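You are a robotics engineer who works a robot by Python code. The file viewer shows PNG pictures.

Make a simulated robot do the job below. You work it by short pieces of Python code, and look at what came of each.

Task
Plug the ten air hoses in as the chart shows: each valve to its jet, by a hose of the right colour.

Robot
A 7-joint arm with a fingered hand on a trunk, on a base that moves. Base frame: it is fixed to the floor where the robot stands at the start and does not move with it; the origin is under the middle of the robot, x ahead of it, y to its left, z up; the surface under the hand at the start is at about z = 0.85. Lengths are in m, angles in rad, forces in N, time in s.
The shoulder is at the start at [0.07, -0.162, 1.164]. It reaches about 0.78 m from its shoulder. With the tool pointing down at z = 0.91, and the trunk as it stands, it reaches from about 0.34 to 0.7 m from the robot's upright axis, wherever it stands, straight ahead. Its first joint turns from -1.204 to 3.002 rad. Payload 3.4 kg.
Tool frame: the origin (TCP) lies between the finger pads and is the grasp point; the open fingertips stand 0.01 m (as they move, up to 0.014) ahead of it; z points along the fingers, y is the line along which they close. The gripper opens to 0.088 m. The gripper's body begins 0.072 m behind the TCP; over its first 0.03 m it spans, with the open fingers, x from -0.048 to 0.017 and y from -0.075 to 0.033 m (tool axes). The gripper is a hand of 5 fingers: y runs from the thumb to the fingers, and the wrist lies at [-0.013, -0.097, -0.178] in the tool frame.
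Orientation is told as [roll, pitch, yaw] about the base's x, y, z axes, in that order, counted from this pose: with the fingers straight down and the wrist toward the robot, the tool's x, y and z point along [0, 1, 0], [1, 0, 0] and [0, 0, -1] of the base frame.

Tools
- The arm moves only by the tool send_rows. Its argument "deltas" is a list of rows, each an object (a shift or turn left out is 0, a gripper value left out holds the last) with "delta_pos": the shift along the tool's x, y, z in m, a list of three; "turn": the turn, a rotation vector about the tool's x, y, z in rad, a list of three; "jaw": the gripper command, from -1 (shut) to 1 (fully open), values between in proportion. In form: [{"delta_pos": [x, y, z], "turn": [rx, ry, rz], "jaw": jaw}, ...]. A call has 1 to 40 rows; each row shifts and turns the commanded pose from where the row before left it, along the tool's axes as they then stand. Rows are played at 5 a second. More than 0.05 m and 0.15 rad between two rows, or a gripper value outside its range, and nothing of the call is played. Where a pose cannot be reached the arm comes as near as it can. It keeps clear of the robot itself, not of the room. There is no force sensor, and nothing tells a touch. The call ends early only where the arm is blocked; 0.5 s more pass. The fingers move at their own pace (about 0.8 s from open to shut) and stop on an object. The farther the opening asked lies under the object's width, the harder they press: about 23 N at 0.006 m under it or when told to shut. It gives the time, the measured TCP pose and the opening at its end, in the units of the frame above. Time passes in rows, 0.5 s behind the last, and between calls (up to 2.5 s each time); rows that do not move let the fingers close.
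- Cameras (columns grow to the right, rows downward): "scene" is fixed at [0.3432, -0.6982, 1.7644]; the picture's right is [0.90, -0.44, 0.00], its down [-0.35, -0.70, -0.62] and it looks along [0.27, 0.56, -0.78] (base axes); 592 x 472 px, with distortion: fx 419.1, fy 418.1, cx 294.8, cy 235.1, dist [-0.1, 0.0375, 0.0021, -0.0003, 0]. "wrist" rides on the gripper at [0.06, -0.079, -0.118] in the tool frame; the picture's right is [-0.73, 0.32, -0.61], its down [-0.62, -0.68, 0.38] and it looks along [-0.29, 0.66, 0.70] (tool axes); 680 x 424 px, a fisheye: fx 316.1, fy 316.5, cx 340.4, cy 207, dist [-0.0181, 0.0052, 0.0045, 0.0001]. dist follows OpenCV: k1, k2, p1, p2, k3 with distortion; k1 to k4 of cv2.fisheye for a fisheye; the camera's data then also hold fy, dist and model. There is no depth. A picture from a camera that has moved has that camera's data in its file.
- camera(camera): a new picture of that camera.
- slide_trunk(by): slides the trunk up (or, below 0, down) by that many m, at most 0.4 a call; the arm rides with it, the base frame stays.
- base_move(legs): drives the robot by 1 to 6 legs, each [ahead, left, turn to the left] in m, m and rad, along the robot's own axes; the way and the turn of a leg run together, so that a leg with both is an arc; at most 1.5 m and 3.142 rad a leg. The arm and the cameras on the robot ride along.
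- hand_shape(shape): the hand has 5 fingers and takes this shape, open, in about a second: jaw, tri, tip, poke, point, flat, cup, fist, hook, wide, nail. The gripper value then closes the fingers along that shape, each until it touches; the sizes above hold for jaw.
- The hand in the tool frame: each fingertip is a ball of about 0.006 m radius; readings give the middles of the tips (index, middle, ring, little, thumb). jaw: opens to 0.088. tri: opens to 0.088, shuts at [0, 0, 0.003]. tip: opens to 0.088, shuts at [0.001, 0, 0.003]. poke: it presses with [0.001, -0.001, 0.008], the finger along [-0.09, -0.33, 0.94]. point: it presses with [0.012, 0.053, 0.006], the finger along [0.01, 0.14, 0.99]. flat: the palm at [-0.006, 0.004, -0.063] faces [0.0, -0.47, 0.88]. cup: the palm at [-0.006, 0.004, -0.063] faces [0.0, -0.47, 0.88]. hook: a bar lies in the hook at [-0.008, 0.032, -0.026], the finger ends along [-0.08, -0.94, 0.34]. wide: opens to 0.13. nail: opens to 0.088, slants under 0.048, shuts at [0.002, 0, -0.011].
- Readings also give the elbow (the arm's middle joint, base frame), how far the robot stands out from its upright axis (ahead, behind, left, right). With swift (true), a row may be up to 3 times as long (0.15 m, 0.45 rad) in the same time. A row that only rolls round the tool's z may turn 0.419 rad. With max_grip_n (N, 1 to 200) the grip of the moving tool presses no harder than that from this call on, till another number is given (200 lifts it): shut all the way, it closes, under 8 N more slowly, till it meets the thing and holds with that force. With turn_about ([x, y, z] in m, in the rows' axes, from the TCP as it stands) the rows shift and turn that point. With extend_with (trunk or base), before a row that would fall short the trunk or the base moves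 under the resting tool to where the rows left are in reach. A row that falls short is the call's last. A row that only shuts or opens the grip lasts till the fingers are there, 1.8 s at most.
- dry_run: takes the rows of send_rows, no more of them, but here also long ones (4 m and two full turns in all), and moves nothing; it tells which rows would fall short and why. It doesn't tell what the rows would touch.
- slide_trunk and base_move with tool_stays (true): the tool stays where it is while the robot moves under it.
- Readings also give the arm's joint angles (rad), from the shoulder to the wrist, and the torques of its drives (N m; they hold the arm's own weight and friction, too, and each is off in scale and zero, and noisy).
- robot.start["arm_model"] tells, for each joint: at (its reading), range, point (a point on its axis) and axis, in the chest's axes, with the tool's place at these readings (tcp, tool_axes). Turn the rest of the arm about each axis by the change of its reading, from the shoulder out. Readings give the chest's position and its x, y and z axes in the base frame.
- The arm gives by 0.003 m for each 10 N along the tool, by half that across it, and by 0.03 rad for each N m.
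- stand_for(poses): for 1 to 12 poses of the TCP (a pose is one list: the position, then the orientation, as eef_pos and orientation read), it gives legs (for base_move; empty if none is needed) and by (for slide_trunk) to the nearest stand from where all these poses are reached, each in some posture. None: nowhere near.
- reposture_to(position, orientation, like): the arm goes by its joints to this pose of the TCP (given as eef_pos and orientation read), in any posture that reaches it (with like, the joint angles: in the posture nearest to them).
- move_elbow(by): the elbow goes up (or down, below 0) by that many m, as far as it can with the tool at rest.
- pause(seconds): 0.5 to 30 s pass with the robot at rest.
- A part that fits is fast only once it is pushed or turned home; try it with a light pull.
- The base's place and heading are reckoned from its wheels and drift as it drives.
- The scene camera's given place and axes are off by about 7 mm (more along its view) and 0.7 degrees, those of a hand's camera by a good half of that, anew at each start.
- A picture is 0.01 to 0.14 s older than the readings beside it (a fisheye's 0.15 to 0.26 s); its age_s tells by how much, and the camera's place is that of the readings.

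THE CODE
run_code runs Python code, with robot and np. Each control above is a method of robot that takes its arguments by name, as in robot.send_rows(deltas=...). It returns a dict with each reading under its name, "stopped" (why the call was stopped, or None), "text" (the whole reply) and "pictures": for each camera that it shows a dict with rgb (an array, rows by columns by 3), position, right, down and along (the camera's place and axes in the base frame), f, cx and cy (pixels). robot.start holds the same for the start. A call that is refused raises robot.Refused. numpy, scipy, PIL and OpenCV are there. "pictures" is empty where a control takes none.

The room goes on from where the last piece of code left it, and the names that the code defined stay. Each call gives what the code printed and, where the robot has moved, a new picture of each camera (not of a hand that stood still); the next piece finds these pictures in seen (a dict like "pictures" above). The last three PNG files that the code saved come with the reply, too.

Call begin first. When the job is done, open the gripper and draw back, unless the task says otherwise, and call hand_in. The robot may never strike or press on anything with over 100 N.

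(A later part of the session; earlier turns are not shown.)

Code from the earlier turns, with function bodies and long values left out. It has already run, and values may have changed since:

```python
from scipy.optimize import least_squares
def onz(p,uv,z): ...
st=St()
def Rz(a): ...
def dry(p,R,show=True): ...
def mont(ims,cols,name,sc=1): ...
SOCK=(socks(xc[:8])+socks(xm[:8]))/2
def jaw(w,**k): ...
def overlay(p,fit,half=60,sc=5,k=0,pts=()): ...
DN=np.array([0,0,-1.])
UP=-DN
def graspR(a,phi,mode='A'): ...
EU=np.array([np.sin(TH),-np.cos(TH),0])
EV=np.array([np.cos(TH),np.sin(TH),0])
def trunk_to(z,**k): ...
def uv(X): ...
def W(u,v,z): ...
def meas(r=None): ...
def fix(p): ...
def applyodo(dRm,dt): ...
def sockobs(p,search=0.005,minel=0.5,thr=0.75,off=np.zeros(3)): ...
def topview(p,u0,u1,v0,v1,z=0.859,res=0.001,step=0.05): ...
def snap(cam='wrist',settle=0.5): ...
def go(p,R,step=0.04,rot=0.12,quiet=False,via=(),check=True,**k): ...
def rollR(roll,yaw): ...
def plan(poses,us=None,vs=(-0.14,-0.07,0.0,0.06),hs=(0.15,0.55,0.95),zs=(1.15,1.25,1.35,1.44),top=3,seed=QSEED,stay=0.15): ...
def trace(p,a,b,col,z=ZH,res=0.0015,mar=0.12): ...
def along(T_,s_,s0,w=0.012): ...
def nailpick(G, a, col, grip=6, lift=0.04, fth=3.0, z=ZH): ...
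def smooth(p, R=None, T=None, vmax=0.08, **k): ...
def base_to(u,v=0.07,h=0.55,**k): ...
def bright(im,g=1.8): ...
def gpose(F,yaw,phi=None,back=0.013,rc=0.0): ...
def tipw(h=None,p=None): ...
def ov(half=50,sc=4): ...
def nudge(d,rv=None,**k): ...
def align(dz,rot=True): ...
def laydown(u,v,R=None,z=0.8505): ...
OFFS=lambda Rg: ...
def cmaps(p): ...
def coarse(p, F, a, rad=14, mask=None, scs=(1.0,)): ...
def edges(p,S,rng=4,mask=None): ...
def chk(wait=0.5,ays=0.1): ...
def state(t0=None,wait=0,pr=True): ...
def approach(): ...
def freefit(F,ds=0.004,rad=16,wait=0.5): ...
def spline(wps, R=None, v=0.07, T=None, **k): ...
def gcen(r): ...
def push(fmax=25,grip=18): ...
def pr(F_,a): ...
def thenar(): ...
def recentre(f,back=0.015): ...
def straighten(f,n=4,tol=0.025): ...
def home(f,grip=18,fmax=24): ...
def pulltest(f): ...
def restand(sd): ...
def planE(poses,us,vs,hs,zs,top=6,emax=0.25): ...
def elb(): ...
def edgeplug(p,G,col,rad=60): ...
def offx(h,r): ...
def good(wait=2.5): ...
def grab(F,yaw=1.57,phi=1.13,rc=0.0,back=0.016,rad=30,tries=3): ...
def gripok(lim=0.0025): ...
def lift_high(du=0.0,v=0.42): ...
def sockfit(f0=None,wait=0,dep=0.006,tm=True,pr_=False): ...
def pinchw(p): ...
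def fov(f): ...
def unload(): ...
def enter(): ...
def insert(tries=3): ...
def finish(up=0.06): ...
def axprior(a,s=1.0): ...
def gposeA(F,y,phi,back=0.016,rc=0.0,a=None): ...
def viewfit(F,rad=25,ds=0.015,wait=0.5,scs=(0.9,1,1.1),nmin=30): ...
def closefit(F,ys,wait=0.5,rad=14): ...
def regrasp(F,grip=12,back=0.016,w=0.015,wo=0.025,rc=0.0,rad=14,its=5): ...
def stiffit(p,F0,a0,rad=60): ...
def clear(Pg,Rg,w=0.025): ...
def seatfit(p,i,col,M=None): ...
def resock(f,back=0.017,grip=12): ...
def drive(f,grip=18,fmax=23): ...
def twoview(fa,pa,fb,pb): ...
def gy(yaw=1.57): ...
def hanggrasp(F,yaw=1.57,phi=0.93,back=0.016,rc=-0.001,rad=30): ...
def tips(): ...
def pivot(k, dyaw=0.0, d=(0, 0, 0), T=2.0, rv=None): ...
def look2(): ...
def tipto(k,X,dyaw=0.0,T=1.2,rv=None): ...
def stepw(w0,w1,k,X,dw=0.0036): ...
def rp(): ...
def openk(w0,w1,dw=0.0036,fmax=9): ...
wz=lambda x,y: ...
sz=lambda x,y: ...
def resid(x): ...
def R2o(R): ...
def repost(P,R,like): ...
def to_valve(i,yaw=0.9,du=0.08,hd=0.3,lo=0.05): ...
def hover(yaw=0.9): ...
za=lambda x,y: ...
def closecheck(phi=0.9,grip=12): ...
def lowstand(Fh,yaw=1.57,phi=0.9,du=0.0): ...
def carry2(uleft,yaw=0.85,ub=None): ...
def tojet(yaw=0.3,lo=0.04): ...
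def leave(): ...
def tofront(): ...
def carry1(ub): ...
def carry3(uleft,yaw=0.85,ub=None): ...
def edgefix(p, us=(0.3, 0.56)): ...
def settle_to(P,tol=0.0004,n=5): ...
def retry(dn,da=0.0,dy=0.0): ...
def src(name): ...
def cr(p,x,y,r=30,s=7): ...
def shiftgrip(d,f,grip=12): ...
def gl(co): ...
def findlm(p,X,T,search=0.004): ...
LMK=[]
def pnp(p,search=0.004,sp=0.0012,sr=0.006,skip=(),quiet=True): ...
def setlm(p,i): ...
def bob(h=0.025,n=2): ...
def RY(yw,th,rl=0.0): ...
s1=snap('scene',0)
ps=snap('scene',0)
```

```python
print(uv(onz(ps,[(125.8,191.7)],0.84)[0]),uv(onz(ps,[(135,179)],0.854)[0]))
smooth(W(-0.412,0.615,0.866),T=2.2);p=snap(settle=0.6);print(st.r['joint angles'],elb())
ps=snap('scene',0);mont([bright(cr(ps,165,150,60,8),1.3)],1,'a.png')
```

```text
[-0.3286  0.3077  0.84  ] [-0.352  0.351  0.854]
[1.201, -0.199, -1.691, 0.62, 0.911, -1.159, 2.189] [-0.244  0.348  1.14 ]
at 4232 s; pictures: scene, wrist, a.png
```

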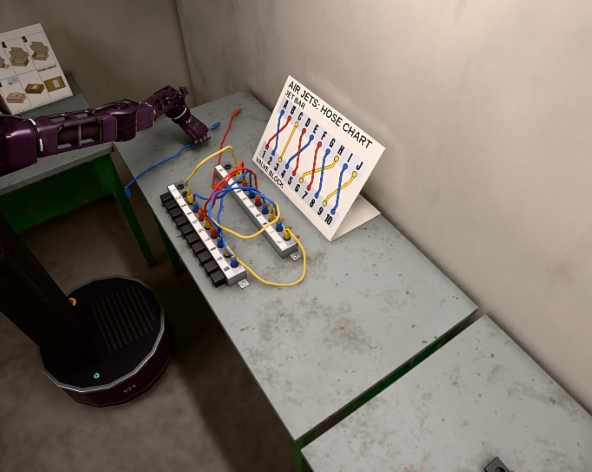

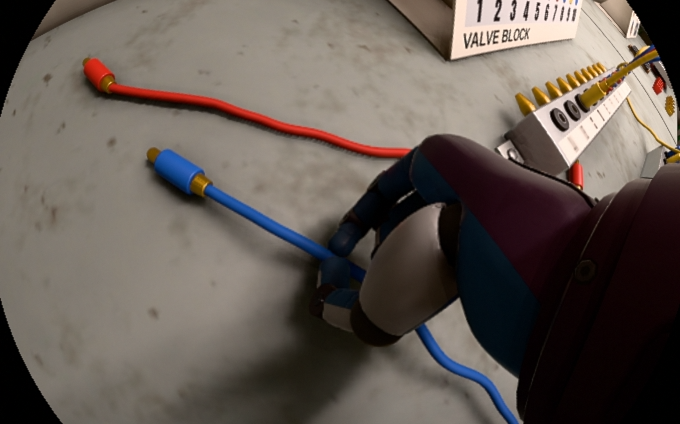

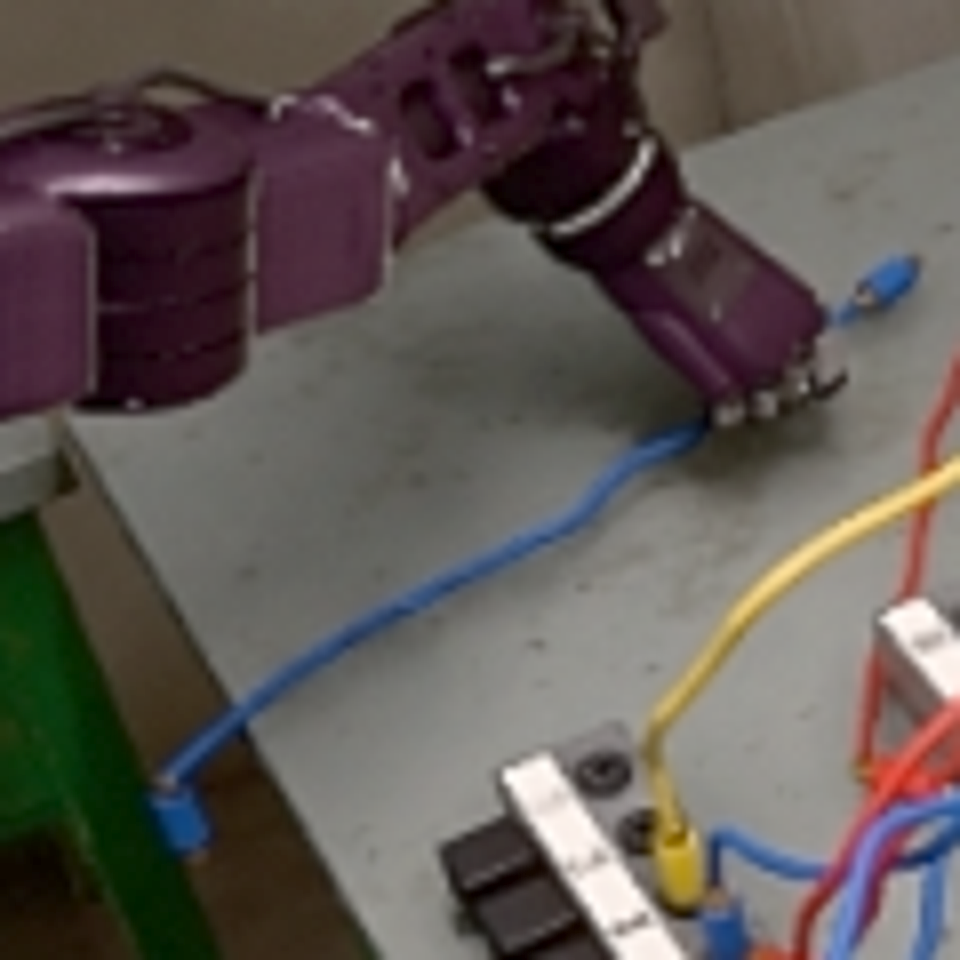

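```python
Fs=onz(ps,[(125.6,187.5)],0.845)[0];print(uv(Fs))
smooth(st.p+DN*0.005,T=1.0);jaw(0.024);smooth(st.p+UP*0.06-EV*0.01,T=2);s1=snap('scene',0)
smooth(W(-0.40,0.52,1.02),RY(-0.4,0.15,0.15),T=3.4)
smooth(W(-0.38,0.46,1.03),RY(0.6,0,0),T=4.4)
smooth(W(-0.35,0.40,0.98),RY(1.57,0,0),T=4.4);p=snap(settle=0.6);print(st.r['joint angles'],elb())
Fh=edgeplug(p,(Fs@EU,0.386),'b');edgefix(p,(-0.5,-0.42))
ps=snap('scene',0);mont([bright(cr(s1,165,150,60,6),1.3),bright(overlay(p,dict(F=Fh,a=DN),90,4),1.4)],2,'a.png')
```

```text
[-0.3417  0.3131  0.845 ]
[2.046, 0.223, -2.567, 1.988, 0.368, 0.103, 1.281] [-0.103  0.358  1.367]
edge plug [-0.3472  0.311   0.803 ] 0.37
edge at 0.3522
at 4251 s; pictures: scene, wrist, a.png
```

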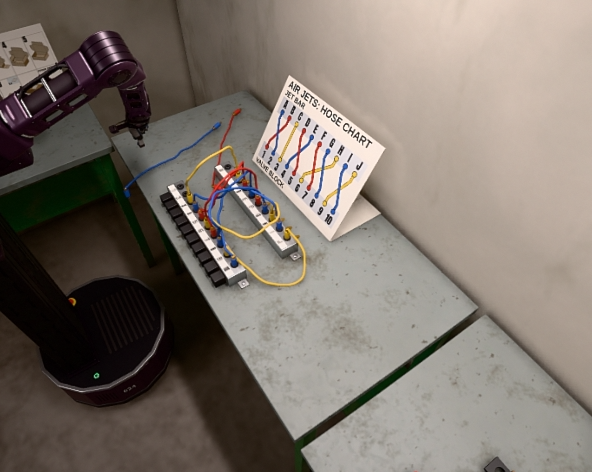

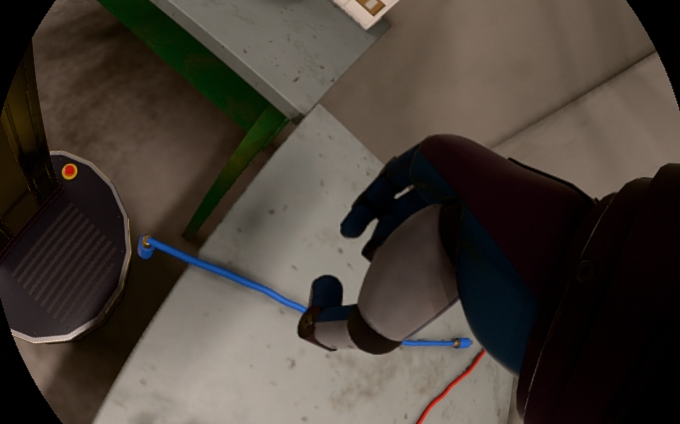

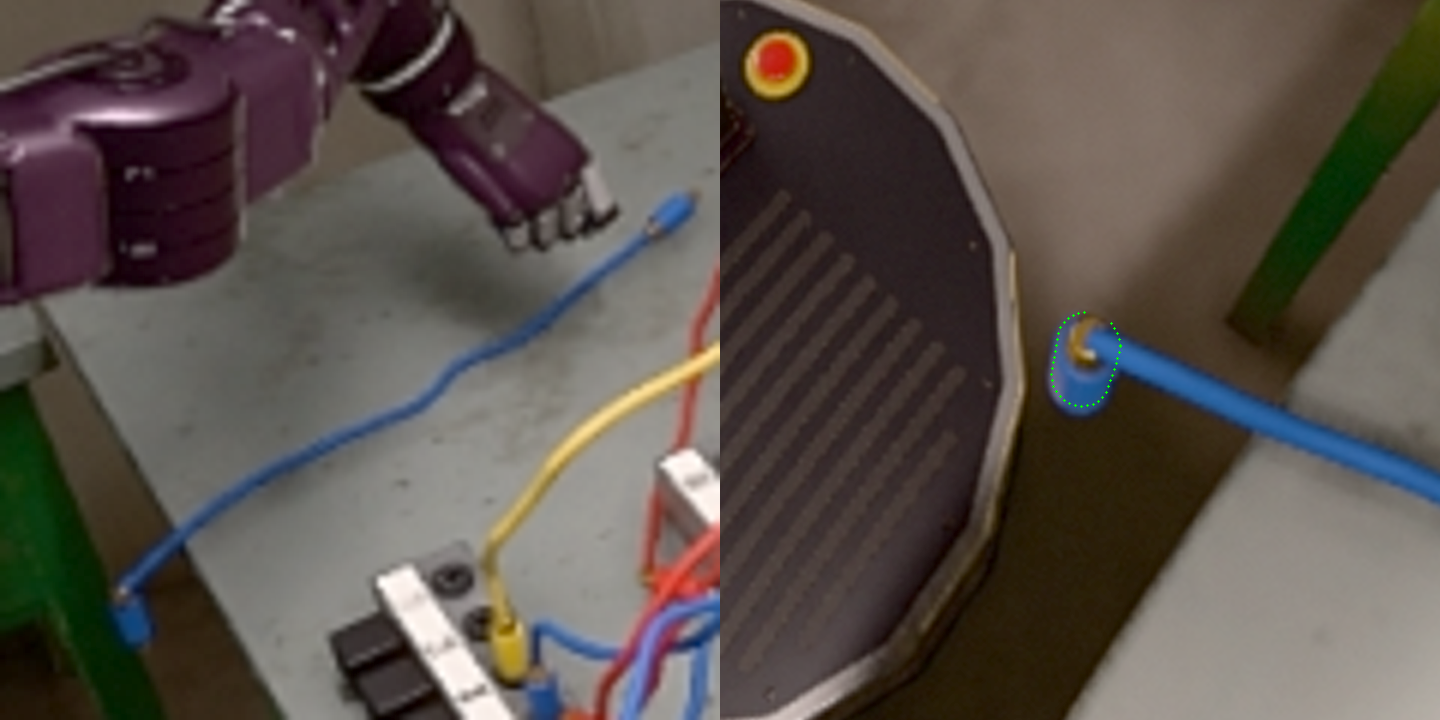

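```python
applyodo(np.eye(3),EV*0.002);Fh=Fh+EV*0.002+UP*0.002
st.ax=DN.copy();st.axs=0.01;st.tol=0.0005
st.r=robot.hand_shape(shape='tri');jaw(0.03)
restand([-0.29,-0.09,0.4,1.33]);print(st.r['joint angles'])
Pg,Rg=gpose(Fh,1.57,1.1);go(Pg+UP*0.11-EV*0.02,Rg,step=0.03,rot=0.1)
print(grab(Fh,1.57,1.1,rc=0.0004,tries=1));print(st.r['fingertips'])
```

```text
base u,v,h [-0.294 -0.089  0.407] stop None
[1.726, 0.499, -2.496, 1.592, -0.3, 0.243, 1.765]
t 4259.6 uvz [-0.3463  0.2908  0.9285] err [-0.9 -1.  -2.3] w 0.0303 q [ 1.36  0.62 -2.37  2.14 -0.2  -0.83  1.04]
view [-0.3492  0.3132  0.8067] axis [ 0.   -0.01 -1.  ] n 88 0.27 bias 0.24 sc 0.98
view [-0.3496  0.3158  0.8054] axis [ 0. -0. -1.] n 74 0.16 bias 0.23 sc 0.82
tri [-0.3497  0.3155  0.8051] [ 0.  0. -1.] clear 4
view [-0.3488  0.3141  0.8051] axis [ 0.01  0.   -1.  ] n 53 0.19 bias 0.42 sc 0.65
narrow err across -1.8 along 0.2 phi 63 axis [ 0.01  0.05 -1.  ] 61 0.31 0.32 0.72
   free y -0.1 71
narrow err across -0.2 along 1.8 phi 63 axis [ 0.02 -0.   -1.  ] 65 0.31 0.28 0.78
inhand tip [10.  -0.8 29.5] ay -0.095 phi 71.9 back 16.4 off [ 1.2  0.  -0.4] n 63 rms 0.32 w 0.0075
inhand tip [ 9.3 -1.  30.1] ay -0.101 phi 72.5 back 16.7 off [ 1.9  0.  -0.6] n 64 rms 0.28 w 0.0067
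POOR off 1.3 2.0 dy 4.4 w 0.0067
False
[[0.0065, 0.0125, 0.0043], [-0.0087, 0.0081, 0.0034], [-0.0214, -0.0034, -0.0548], [-0.0309, -0.0052, -0.059], [-0.0014, -0.0086, 0.0025]]
at 4282 s; pictures: scene, wrist, b.png, a.png
```

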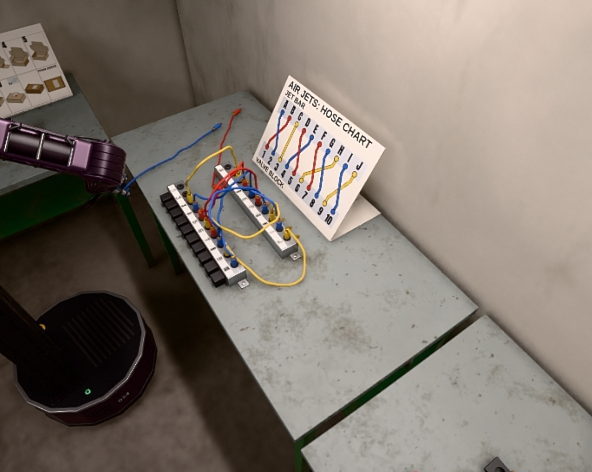

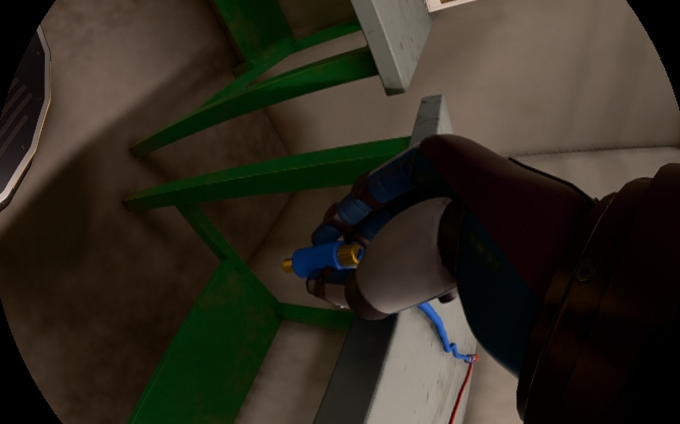

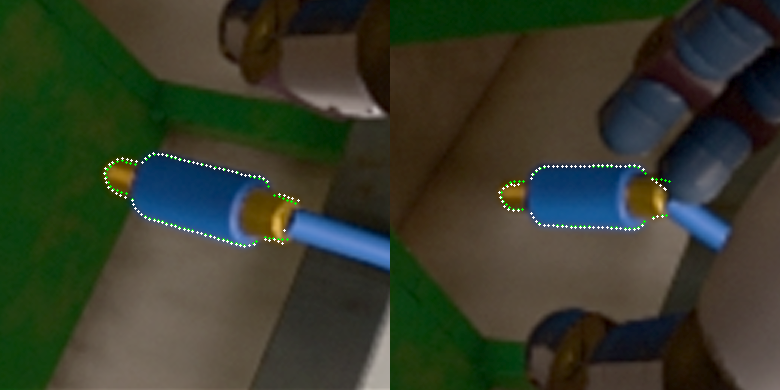

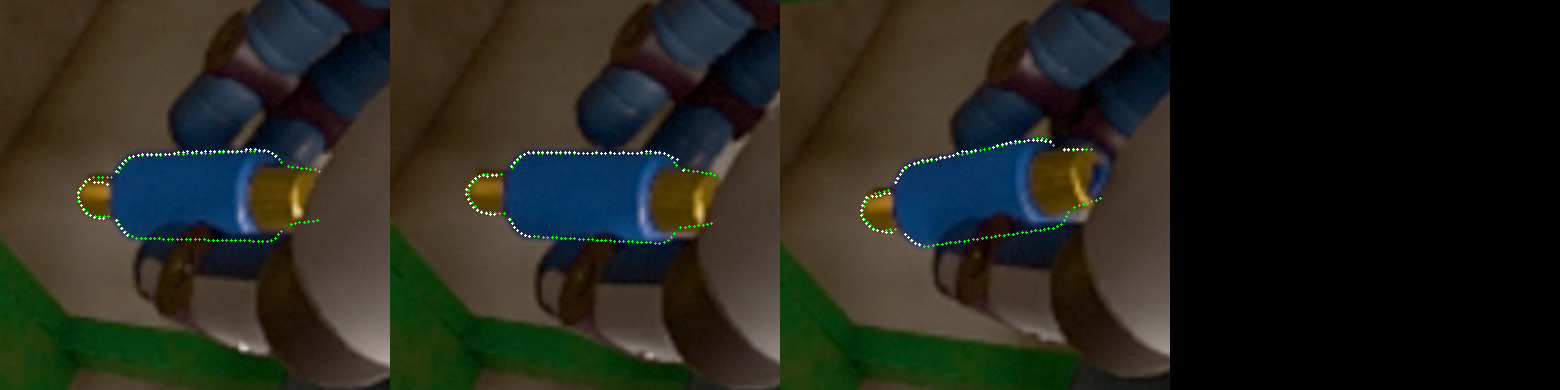

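```python
F=st.h['F'];jaw(0.025);regrasp(F,rc=0.0013,back=0.016,its=7);print(good(),st.r['fingertips'],uv(st.p))
```

```text
narrow err across 2.7 along 4.2 phi 63 axis [ 0.05  0.05 -1.  ] 79 0.31 0.31 0.97
   free y 1.3 104
narrow err across 2.0 along 0.0 phi 63 axis [ 0.07  0.07 -1.  ] 67 0.39 0.38 0.79
   free y 0.4 97
narrow err across 2.6 along 2.3 phi 63 axis [ 0.08  0.05 -1.  ] 74 0.3 0.28 0.84
   free y 1.2 103
narrow err across 0.8 along -0.2 phi 63 axis [ 0.07  0.05 -1.  ] 67 0.29 0.36 0.72
inhand tip [ 8.8 -2.  28.9] ay -0.105 phi 72.2 back 16.2 off [ 0.2 -0.  -0.1] n 63 rms 0.22 w 0.0107
inhand tip [ 9.3 -2.3 29.4] ay -0.127 phi 70.7 back 16.4 off [-0.3 -0.   0.1] n 62 rms 0.21 w 0.0102
GOOD off 0.2 -0.3 dy -0.2 w 0.0102
(True, np.float64(-0.0003423632863214588), np.float64(-0.00020000000000000052)) [[0.0071, 0.0109, 0.0026], [-0.0073, 0.0111, 0.0033], [-0.0212, -0.0039, -0.0548], [-0.0309, -0.0055, -0.0583], [0.0004, -0.0103, 0.0018]] [-0.35    0.3098  0.8189]
at 4308 s; pictures: scene, wrist, a.png
```

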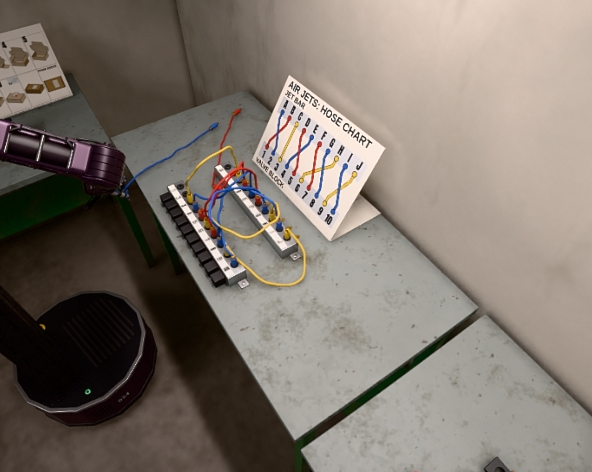

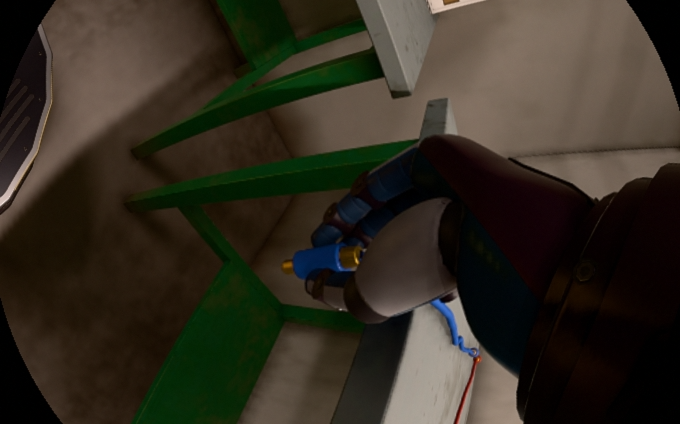

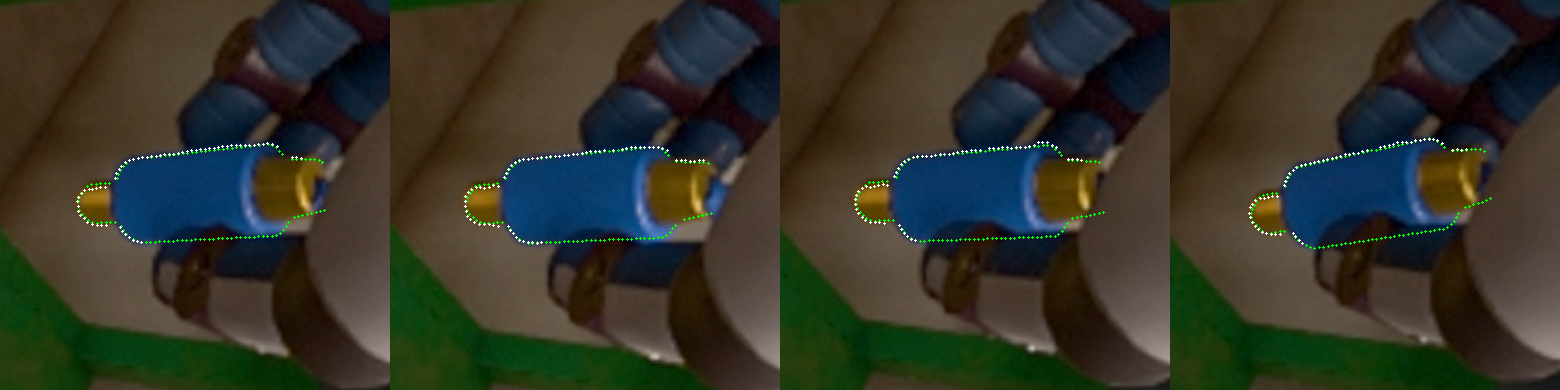

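```python
lift_high();good();print(np.array(st.r['fingertips'])[[0,1,4]].tolist());mont([ov(70,5)],1,'a.png')
```

```text
inhand tip [ 8.5 -2.  28.7] ay -0.108 phi 73.0 back 15.6 off [ 0.5  0.  -0.1] n 64 rms 0.32 w 0.0115
base u,v,h [-0.28  -0.118  0.24 ] stop None
inhand tip [ 8.8 -2.5 28.1] ay -0.129 phi 72.3 back 15.1 off [ 0.6  0.  -0.2] n 63 rms 0.31 w 0.0114
inhand tip [ 8.8 -2.6 27.9] ay -0.132 phi 72.3 back 15.0 off [ 0.6  0.  -0.2] n 62 rms 0.3 w 0.0114
GOOD off 0.6 0.6 dy 1.2 w 0.0114
[[0.0071, 0.0109, 0.0026], [-0.008, 0.0097, 0.0031], [0.0004, -0.0103, 0.0018]]
at 4324 s; pictures: scene, wrist, a.png
```

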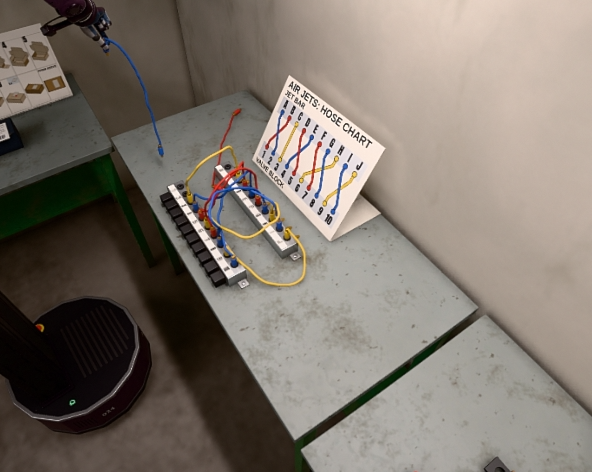

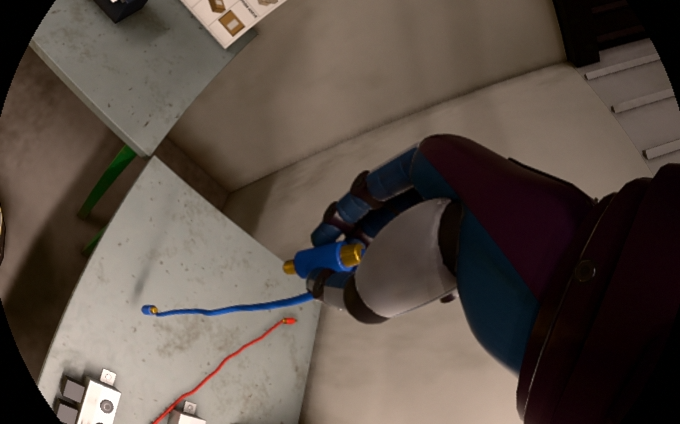

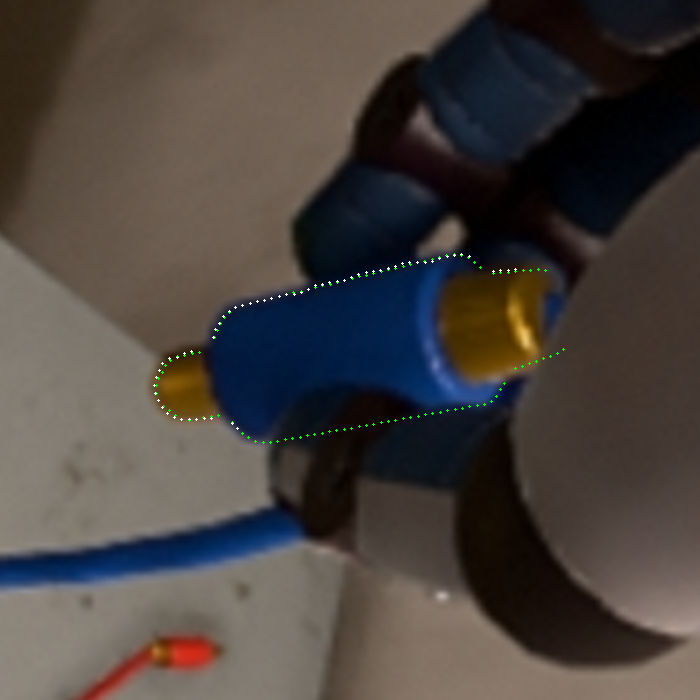

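```python
def localize(p,search=0.016,apply=True,minel=0.5):
    ob=sockobs(p,search,minel,0.74)
    if len(ob)<1: print('localize: none'); return None
    D=np.array([o[3]-SOCK[o[0]] for o in ob]);md=D[int(np.argmax([o[2] for o in ob]))] if len(ob)<3 else np.median(D,0)
    ob=sockobs(p,0.004,minel,0.72,md)
    I=[o[0] for o in ob];Y=np.array([o[3] for o in ob]);c=Y.mean(0)
    f=least_squares(lambda x:np.r_[(((Y-c)@Rz(x[2]).T+c+[x[0],x[1],0])-SOCK[I])[:,:2].ravel()/0.0005,x[2]/0.006],[-md[0],-md[1],0],loss='soft_l1');x=f.x
    print('localize',I,[round(float(o[2]),2) for o in ob],'shift mm',x[:2]*1000,'rot',round(x[2],4),'rms mm',round(np.sqrt(np.mean(f.fun**2))*0.5,2))
    if apply:
        dRm=Rz(x[2]);applyodo(dRm,c-dRm@c+[x[0],x[1],0]);fix(p)
    return x
LMK.clear()
to_valve(1,yaw=0.8,lo=0.04);print(np.array(st.r['fingertips'])[[0,1,4]].tolist(),offx(st.h,st.r));mont([ov(70,5)],1,'a.png')
```

```text
base u,v,h [-0.278 -0.22   0.247] stop None
inhand tip [ 8.6 -2.7 27.9] ay -0.135 phi 72.8 back 15.0 off [ 0.7  0.  -0.2] n 60 rms 0.32 w 0.0114
inhand tip [ 8.8 -2.7 27.7] ay -0.138 phi 72.3 back 14.8 off [ 0.7  0.  -0.2] n 62 rms 0.32 w 0.0114
base u,v,h [-0.122 -0.218  0.302] stop None
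inhand tip [ 9.  -2.8 27.5] ay -0.143 phi 71.9 back 14.7 off [ 0.7  0.  -0.2] n 64 rms 0.38 w 0.0114
inhand tip [ 9.2 -2.8 27.3] ay -0.142 phi 71.1 back 14.6 off [ 0.6 -0.  -0.2] n 63 rms 0.39 w 0.0114
base u,v,h [-0.102 -0.136  0.303] stop None
inhand tip [ 9.9 -3.5 26.6] ay -0.183 phi 68.4 back 14.2 off [ 0.7 -0.  -0.3] n 64 rms 0.28 w 0.0113
inhand tip [11.1 -2.4 27.7] ay -0.147 phi 66.9 back 15.3 off [-0.1  0.   0.1] n 66 rms 0.36 w 0.0113
localize [0] [0.81] shift mm [-3.9709  0.9155] rot 0.0 rms mm 0.0
tip [-22.   -5.8  48.3] a [-0.04  0.01] tt [11.1 -2.3 27.7] phi 67 F [0. 0. 0.] z 78.1 w 0.0113 n 65 0.36
[[0.0089, 0.0116, 0.003], [-0.008, 0.0097, 0.0031], [0.0007, -0.0093, 0.002]] -0.00019841988609151104
at 4353 s; pictures: scene, wrist, a.png
```

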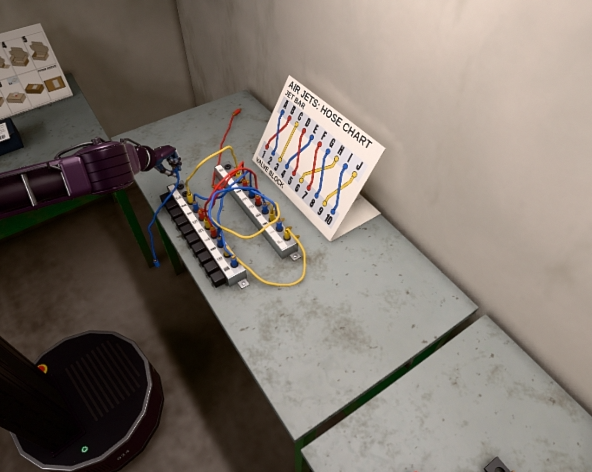

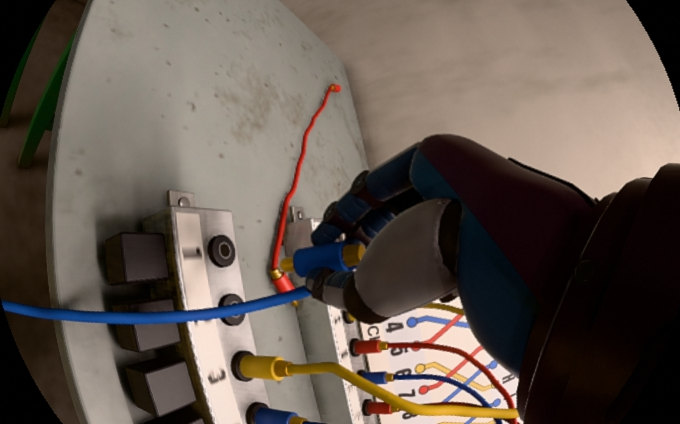

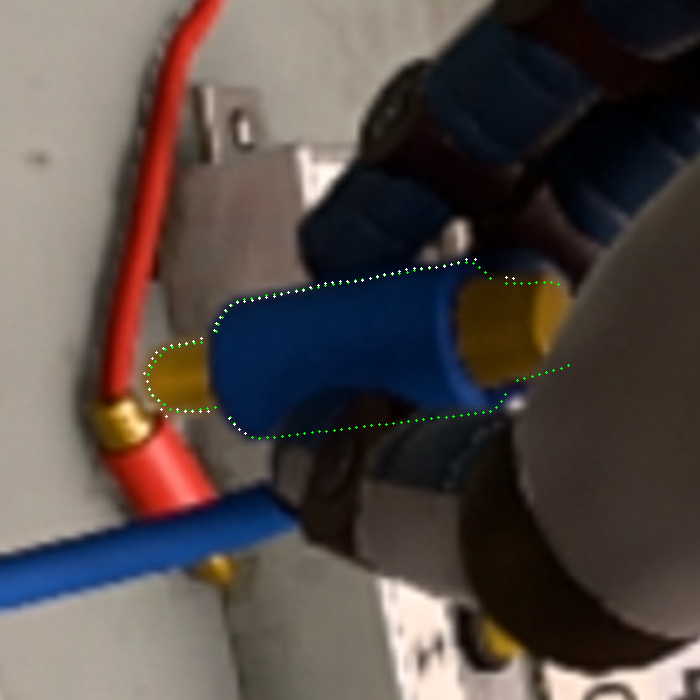

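```python
hover(0.8);p=snap(settle=0.5);localize(p,search=0.006,minel=0.3);setlm(p,1);state()
```

```text
tip [ 0.2 -2.  17.4] a [-0.   -0.04] tt [11.8 -2.8 27.1] phi 65 F [0. 0. 0.] z 47.1 w 0.0113 n 68 0.32
[1.499, 0.38, -2.162, 1.566, 0.342, -0.789, 1.271] -0.1 [[0.0089, 0.0116, 0.003], [-0.008, 0.0097, 0.0031], [0.0007, -0.0093, 0.002]]
localize: none
pnp sockets 1 labels 0 [-0.2 -0.9 -0.6 -1.4  0.2  0.2] rms 0.02
labels 3
tip [ 0.  -2.  17.4] a [-0.01 -0.04] tt [11.9 -2.8 27.1] phi 65 F [0. 0. 0.] z 47.1 w 0.0113 n 67 0.43
at 4362 s; pictures: scene, wrist, a.png, c.png
```

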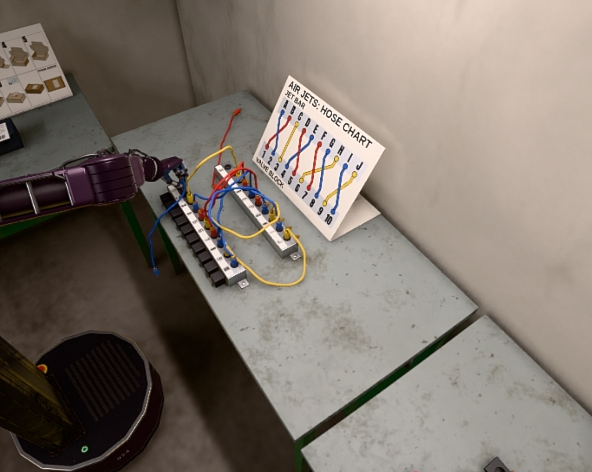

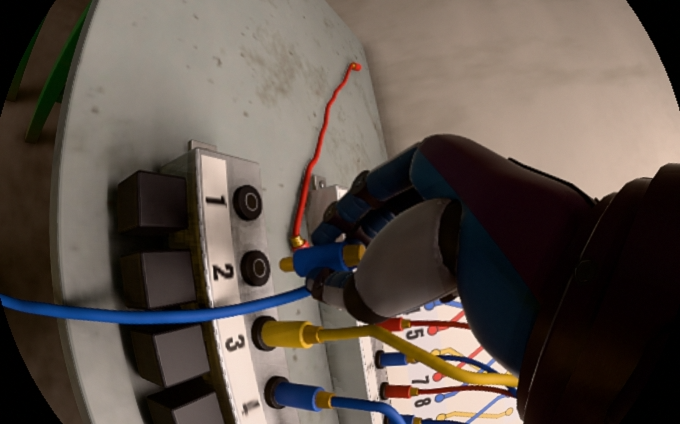

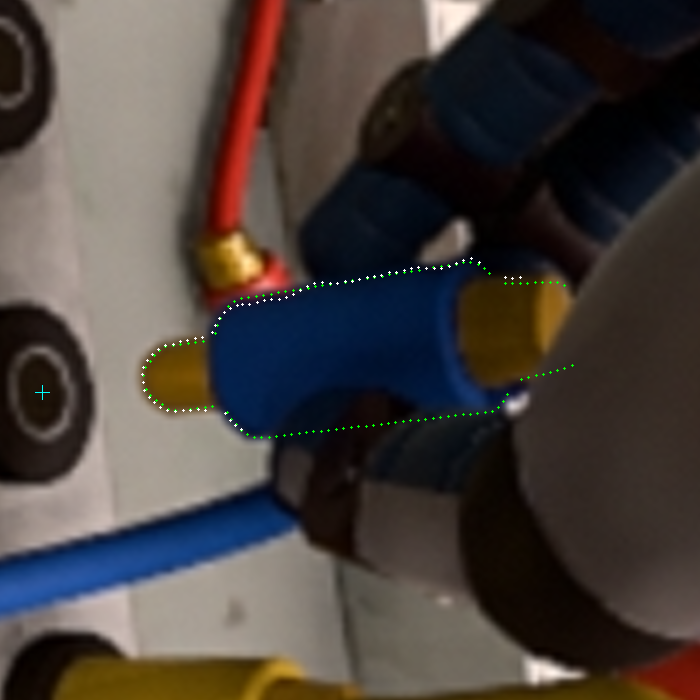

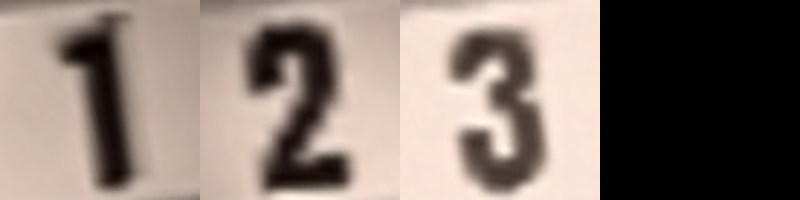

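```python
ok=insert();print(ok,st.npnp,st.r['grip_width'],np.array(st.r['fingertips'])[[0,1,4]].tolist())
```

```text
tip [ 0.7 -1.4  7. ] a [-0.   -0.03] tt [12.6 -3.5 26.6] phi 63 F [0. 0. 0.] z 36.6 w 0.0113 n 70 0.48
tip [-0.  -0.5  3.2] a [ 0.   -0.02] tt [12.7 -3.8 26.5] phi 63 F [0. 0. 0.] z 32.7 w 0.0113 n 67 0.4
in dep/dz/F 0.4/-0.4/0.4 2.3/1.6/0.8 2.8/2.5/1.5 3.5/3.3/3.2 4.5/3.6/6.4 tip [ 0.1  5.4 -4.5]
home dep/F/zp/tilt/e 5.6/6/23.2/0.11/1.3 6.1/8/22.6/0.11/1.8 6.0/10/22.2/0.11/1.5 6.9/12/20.4/0.08/1.4 7.3/13/19.6/0.08/0.6 8.3/16/18.4/0.07/1.0 9.0/17/17.6/0.07/0.3 12.8/13/13.6/0.06/0.5 12.8/17/13.6/0.05/0.9
True 3 0.0084 [[0.0103, 0.0114, 0.0045], [-0.0086, 0.0081, 0.0021], [-0.0006, -0.0051, -0.0005]]
at 4382 s; pictures: scene, wrist, a.png
```

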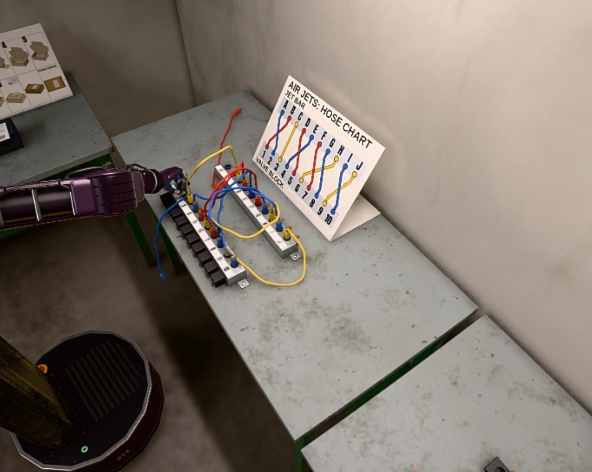

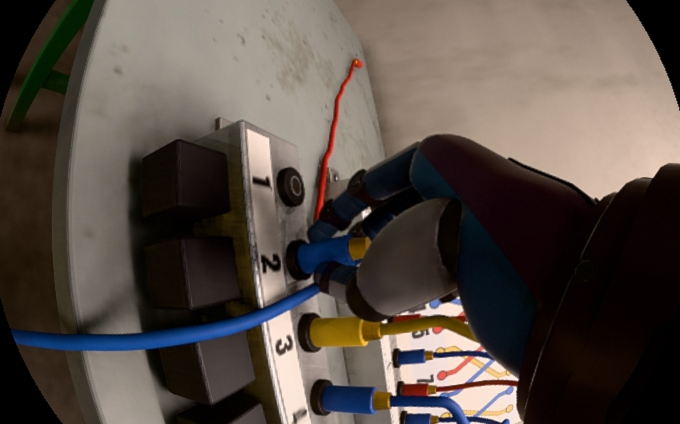

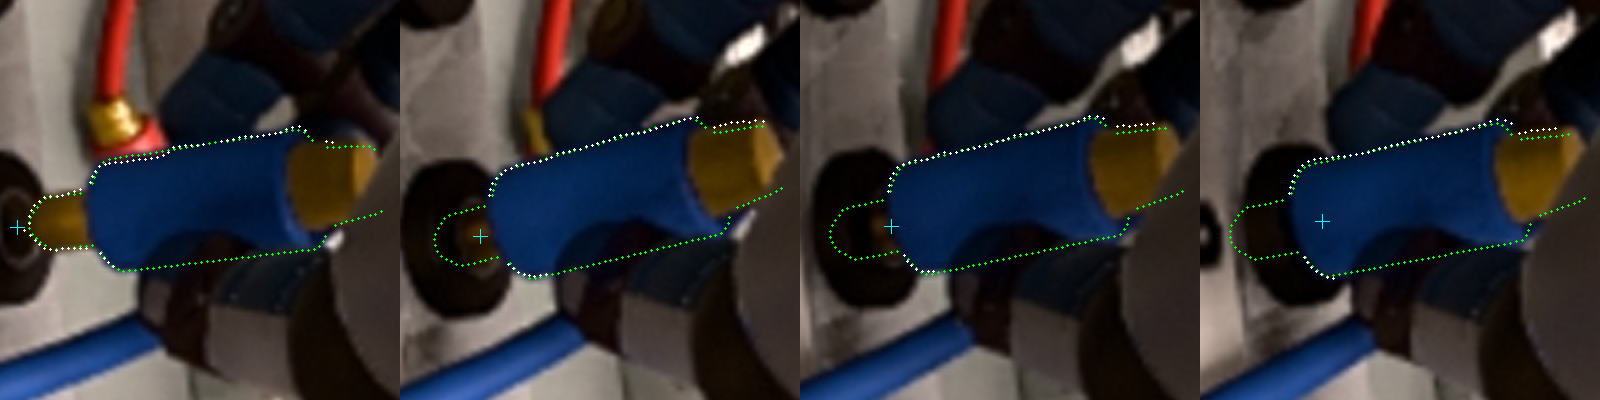

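```python
finish(0.04);LMK.clear()
spline([st.p-EU*0.04+UP*0.02-EV*0.005,st.p-EU*0.11+UP*0.09-EV*0.0],T=3)
st.r=robot.hand_shape(shape='nail');jaw(0.018)
trunk_to(1.38);base_to(-0.28,-0.02,0.5);print(uv(st.p))
go(W(-0.30,0.52,1.05),rollR(0,0.9),step=0.03,rot=0.1)
p=snap();localize(p,search=0.015,minel=0.35);ps=snap('scene',0)
mont([topview(p,-0.62,-0.1,0.33,0.92,res=0.0008),topview(ps,-0.62,-0.1,0.33,0.92,res=0.0008)],2,'a.png')
```

```text
pull -5.6 N, depth 13.0 -> 12.9
dep 13.0 axis [-0.041 -0.037] n 84 0.3 tcp [ 3.8 -2.9 35.6]
base u,v,h [-0.28 -0.03  0.5 ] stop None
[-0.5574  0.5211  1.1387]
t 4405.0 uvz [-0.2953  0.5192  1.0524] err [-0.1 -4.8  2.4] w 0.018 q [ 1.63  0.89 -2.2   1.78  0.93 -0.44  0.8 ]
localize [10] [0.88] shift mm [2.1137 2.1234] rot 0.0 rms mm 0.0
at 4406 s; pictures: scene, wrist, b.png, a.png
```

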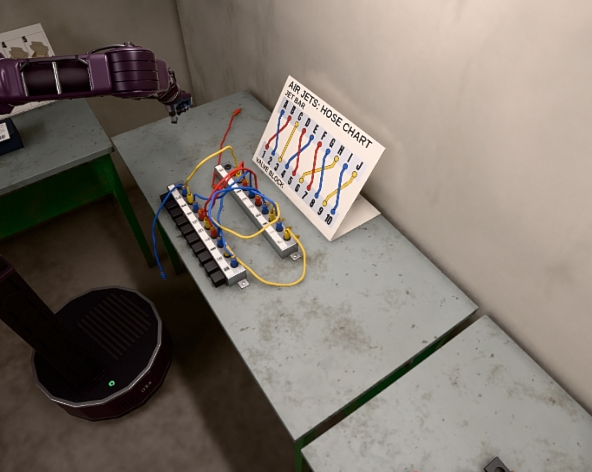

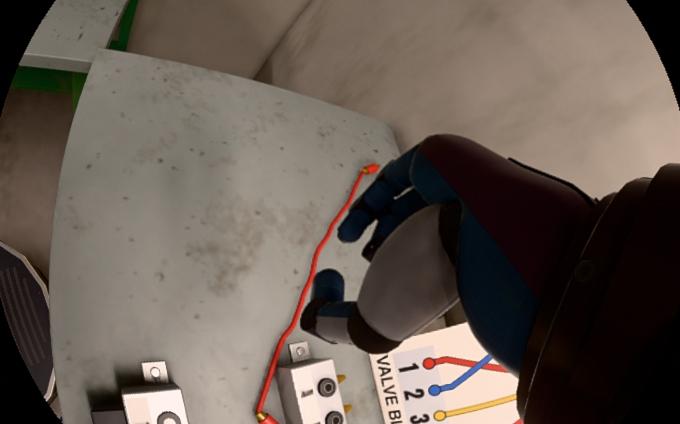

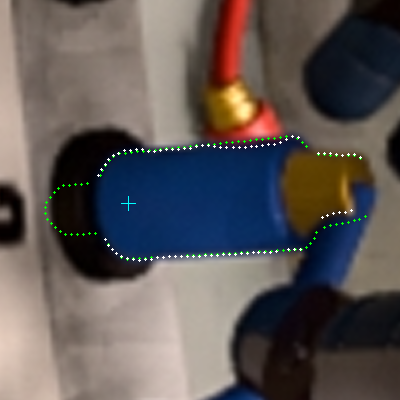

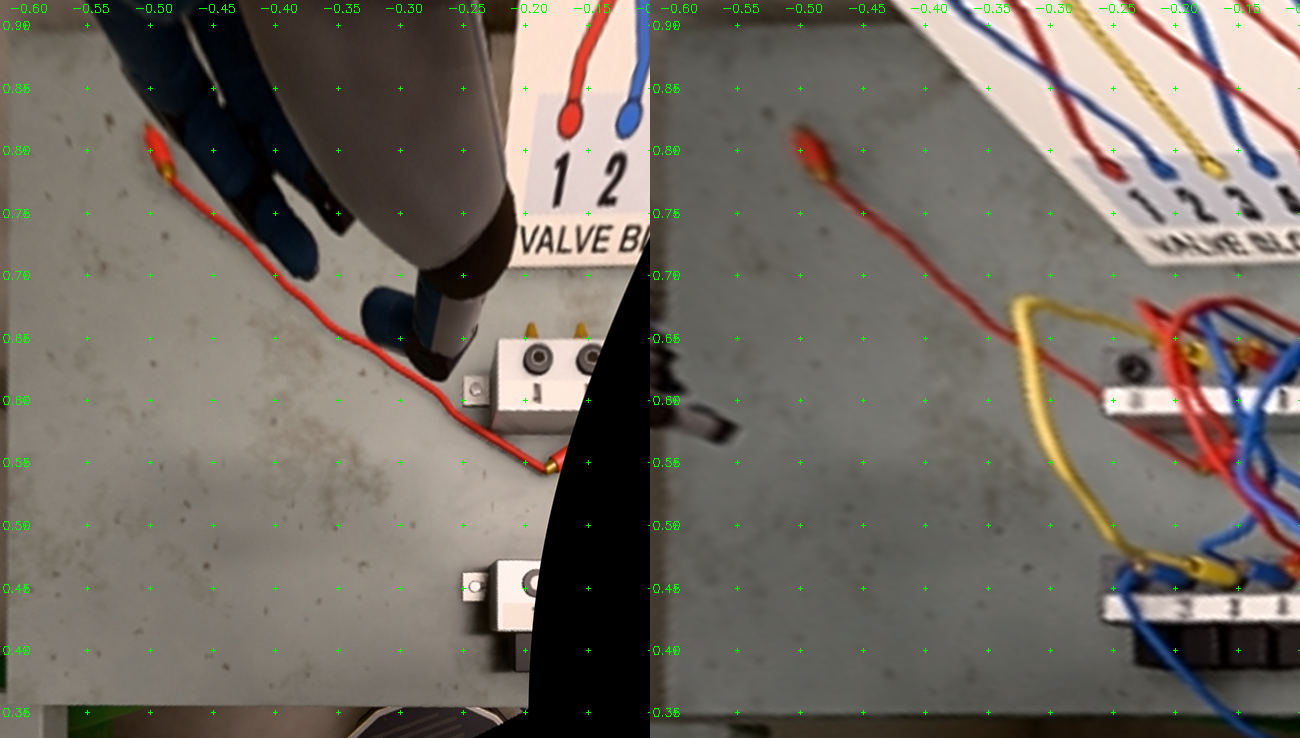

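```python
st.col='r'
T_,s_=trace(p,(-0.189,0.547),(-0.483,0.777),'r',mar=0.02);print(s_[-1])
for s0 in (0.12,0.15,0.19):
    G,d=along(T_,s_,s0);a=d;Rq=graspR(a,0,'B');print(s0,uv(G),uv(a))
    poses=[(G+UP*0.08,Rq),(G,Rq),(W(-0.37,0.56,1.04),RY(-0.9,0.15,0.15)),(W(-0.39,0.46,1.03),RY(-1.1,0.3,0.3)),(W(-0.40,0.316+s0*0.9,0.865),RY(-1.1,0.3,0.3))]
    sd,qs=plan(poses,us=(-0.32,),vs=(-0.06,0.0,0.07),hs=(-0.2,0.1,0.4,0.7),zs=(1.25,1.32,1.38,1.44),top=2,seed=np.array([1.3,-0.1,-1.7,0.9,0.9,-1.2,2.2]))
```

```text
0.3730712534664541
0.12 [-0.286   0.6193  0.8545] [-0.8348  0.5505  0.    ]
stand [-0.32 -0.06  0.4   1.25] m -0.5 [[1.4, 0.4, -1.8, 1.0, 0.9, -1.2, 1.7], [1.3, 0.4, -1.9, 1.7, 0.8, -1.4, 3.0]]
stand [-0.32 -0.06  0.4   1.32] m -0.51 [[1.2, 0.3, -1.6, 0.8, 0.7, -1.2, 1.6], [0.9, 0.4, -1.6, 1.5, 0.5, -1.4, 2.7]]
0.15 [-0.3109  0.6359  0.8545] [-0.7942  0.6076  0.    ]
stand [-0.32 -0.06  0.7   1.32] m -0.51 [[1.2, 0.7, -1.7, 1.0, 0.8, -1.2, 1.8], [0.8, 0.7, -1.4, 1.6, 0.5, -1.4, 2.8]]
stand [-0.32 -0.06  0.7   1.25] m -0.51 [[1.4, 0.8, -1.9, 1.2, 1.0, -1.3, 1.8], [1.2, 0.8, -1.8, 1.8, 0.8, -1.4, 3.0]]
0.19 [-0.3452  0.656   0.8545] [-0.8805  0.474   0.    ]
stand [-0.32 -0.06  0.7   1.25] m 0.0 [[1.4, 0.7, -1.7, 1.0, 0.9, -1.2, 1.6], [1.1, 0.8, -1.7, 1.7, 0.8, -1.4, 2.8]]
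stand [-0.32 -0.06  0.7   1.32] m -0.51 [[1.2, 0.6, -1.5, 0.8, 0.7, -1.1, 1.6], [0.8, 0.7, -1.3, 1.5, 0.5, -1.4, 2.6]]
at 4406 s; pictures: none, as the robot has not moved
```

```python
sq=np.array([1.3,-0.1,-1.7,0.9,0.9,-1.2,2.2])
G,d=along(T_,s_,0.155);a=d;Rq=graspR(a,0,'B');print(uv(G),uv(a))
sd,qs=plan([(G+UP*0.08,Rq),(G,Rq),(W(-0.37,0.56,1.04),RY(-0.8,0.15,0.15))],us=(-0.32,),vs=(-0.06,0.0,0.07),hs=(-0.2,0.1,0.4,0.7),zs=(1.25,1.32,1.38,1.44),top=3,seed=sq)
sd,qs=plan([(W(-0.37,0.56,1.04),RY(-0.8,0.15,0.15)),(W(-0.41,0.44,1.02),RY(-1.0,0.2,0.3)),(W(-0.42,0.455,0.865),RY(-1.0,0.2,0.3))],us=(-0.32,),vs=(-0.2,-0.14,-0.08,0.0),hs=(-0.2,0.1,0.4,0.7),zs=(1.25,1.32,1.38,1.44),top=3,seed=sq)
```

```text
[-0.3148  0.639   0.8545] [-0.7927  0.6096  0.    ]
stand [-0.32  0.    0.4   1.25] m 0.1 [[1.5, 0.4, -2.0, 1.2, 1.0, -1.3, 2.0], [1.9, 0.4, -2.2, 1.7, 1.4, -1.3, 2.4]]
stand [-0.32  0.    0.4   1.32] m 0.1 [[1.3, 0.3, -1.8, 1.0, 0.8, -1.3, 1.9], [1.7, 0.4, -2.1, 1.6, 1.2, -1.3, 2.4]]
stand [-0.32 -0.06  0.7   1.32] m 0.07 [[1.2, 0.7, -1.7, 0.9, 0.8, -1.2, 1.8], [1.7, 0.8, -2.0, 1.6, 1.1, -1.3, 2.3]]
stand [-0.32 -0.14  0.4   1.32] m 0.14 [[1.4, 0.1, -1.7, 0.6, 1.1, -1.2, 1.7], [1.0, 0.1, -1.5, 0.7, 0.8, -1.2, 2.2]]
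stand [-0.32 -0.08  0.1   1.32] m 0.14 [[1.4, -0.2, -1.8, 0.6, 1.1, -1.3, 1.8], [1.0, -0.2, -1.6, 0.7, 0.6, -1.2, 2.1]]
stand [-0.32 -0.2   0.7   1.32] m 0.14 [[1.4, 0.4, -1.5, 0.3, 1.0, -1.2, 1.4], [1.0, 0.4, -1.4, 0.7, 0.9, -1.1, 2.1]]
at 4406 s; pictures: none, as the robot has not moved
```

```python
smooth(W(-0.38,0.54,1.05),rollR(0,0.5),T=2.4)
restand([-0.318,0.0,0.35,1.31]);print(st.r['joint angles'],elb())
smooth(W(-0.35,0.61,0.98),Rq,T=5);print(st.r['joint angles'],elb(),np.round((meas()[0]-st.p)*1000,1))
smooth(G+UP*0.07,T=2);p=snap();print(st.r['joint angles'],elb(),np.round((meas()[0]-st.p)*1000,1))
```

```text
base u,v,h [-0.316  0.005  0.351] stop None
[1.607, 0.606, -1.902, 1.841, 0.874, -0.958, 1.246] [-0.077  0.399  1.312]
[1.506, 0.211, -2.07, 1.211, 1.058, -1.33, 2.093] [-0.198  0.415  1.278] [ 0.2 -0.3 -1.3]
[1.384, 0.202, -2.112, 0.974, 1.035, -1.155, 1.99] [-0.195  0.403  1.24 ] [-0.8 -0.5 -0.8]
at 4420 s; pictures: scene, wrist
```

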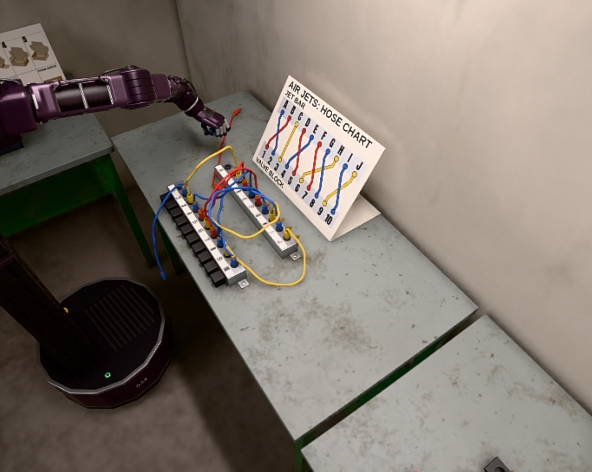

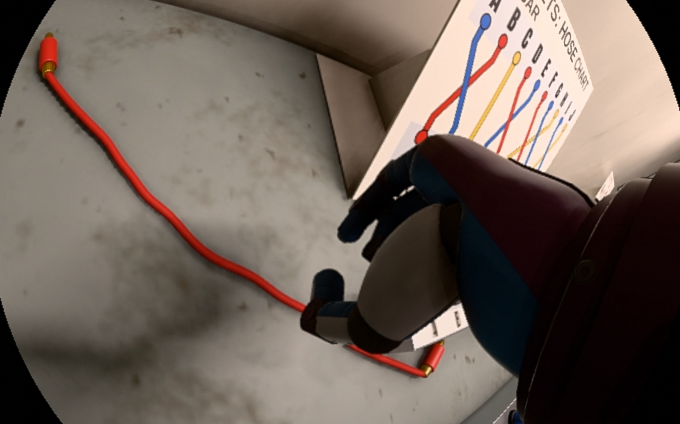

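```python
nailpick(G,a,'r',lift=0.02);print(st.r['joint angles'])
spline([W(-0.36,0.615,0.885),W(-0.42,0.575,0.93)],RY(-0.75,0.1,0.1),T=4);p=snap(settle=0.6);print(st.r['joint angles'],elb())
ps=snap('scene',0);mont([bright(cr(ps,190,140,70,6),1.3)],1,'b.png')
```

```text
hose [-0.3149  0.639   0.8545] [-0.7838  0.621   0.    ] 0.0068 48
dy 0.2 32
touch [(-2.6, 0.8), (-3.4, 1.5), (-4.2, 2.1), (-5.0, 3.9)] z 0.8458
w 0.0 0.0 [ 0.0038  0.0005 -0.0109  0.002  -0.0131 -0.0106]
[1.203, 0.098, -2.053, 0.663, 0.984, -1.045, 1.901]
[1.349, 0.073, -1.967, 1.082, 1.007, -1.318, 2.238] [-0.235  0.395  1.229]
at 4439 s; pictures: scene, wrist, a.png, b.png
```

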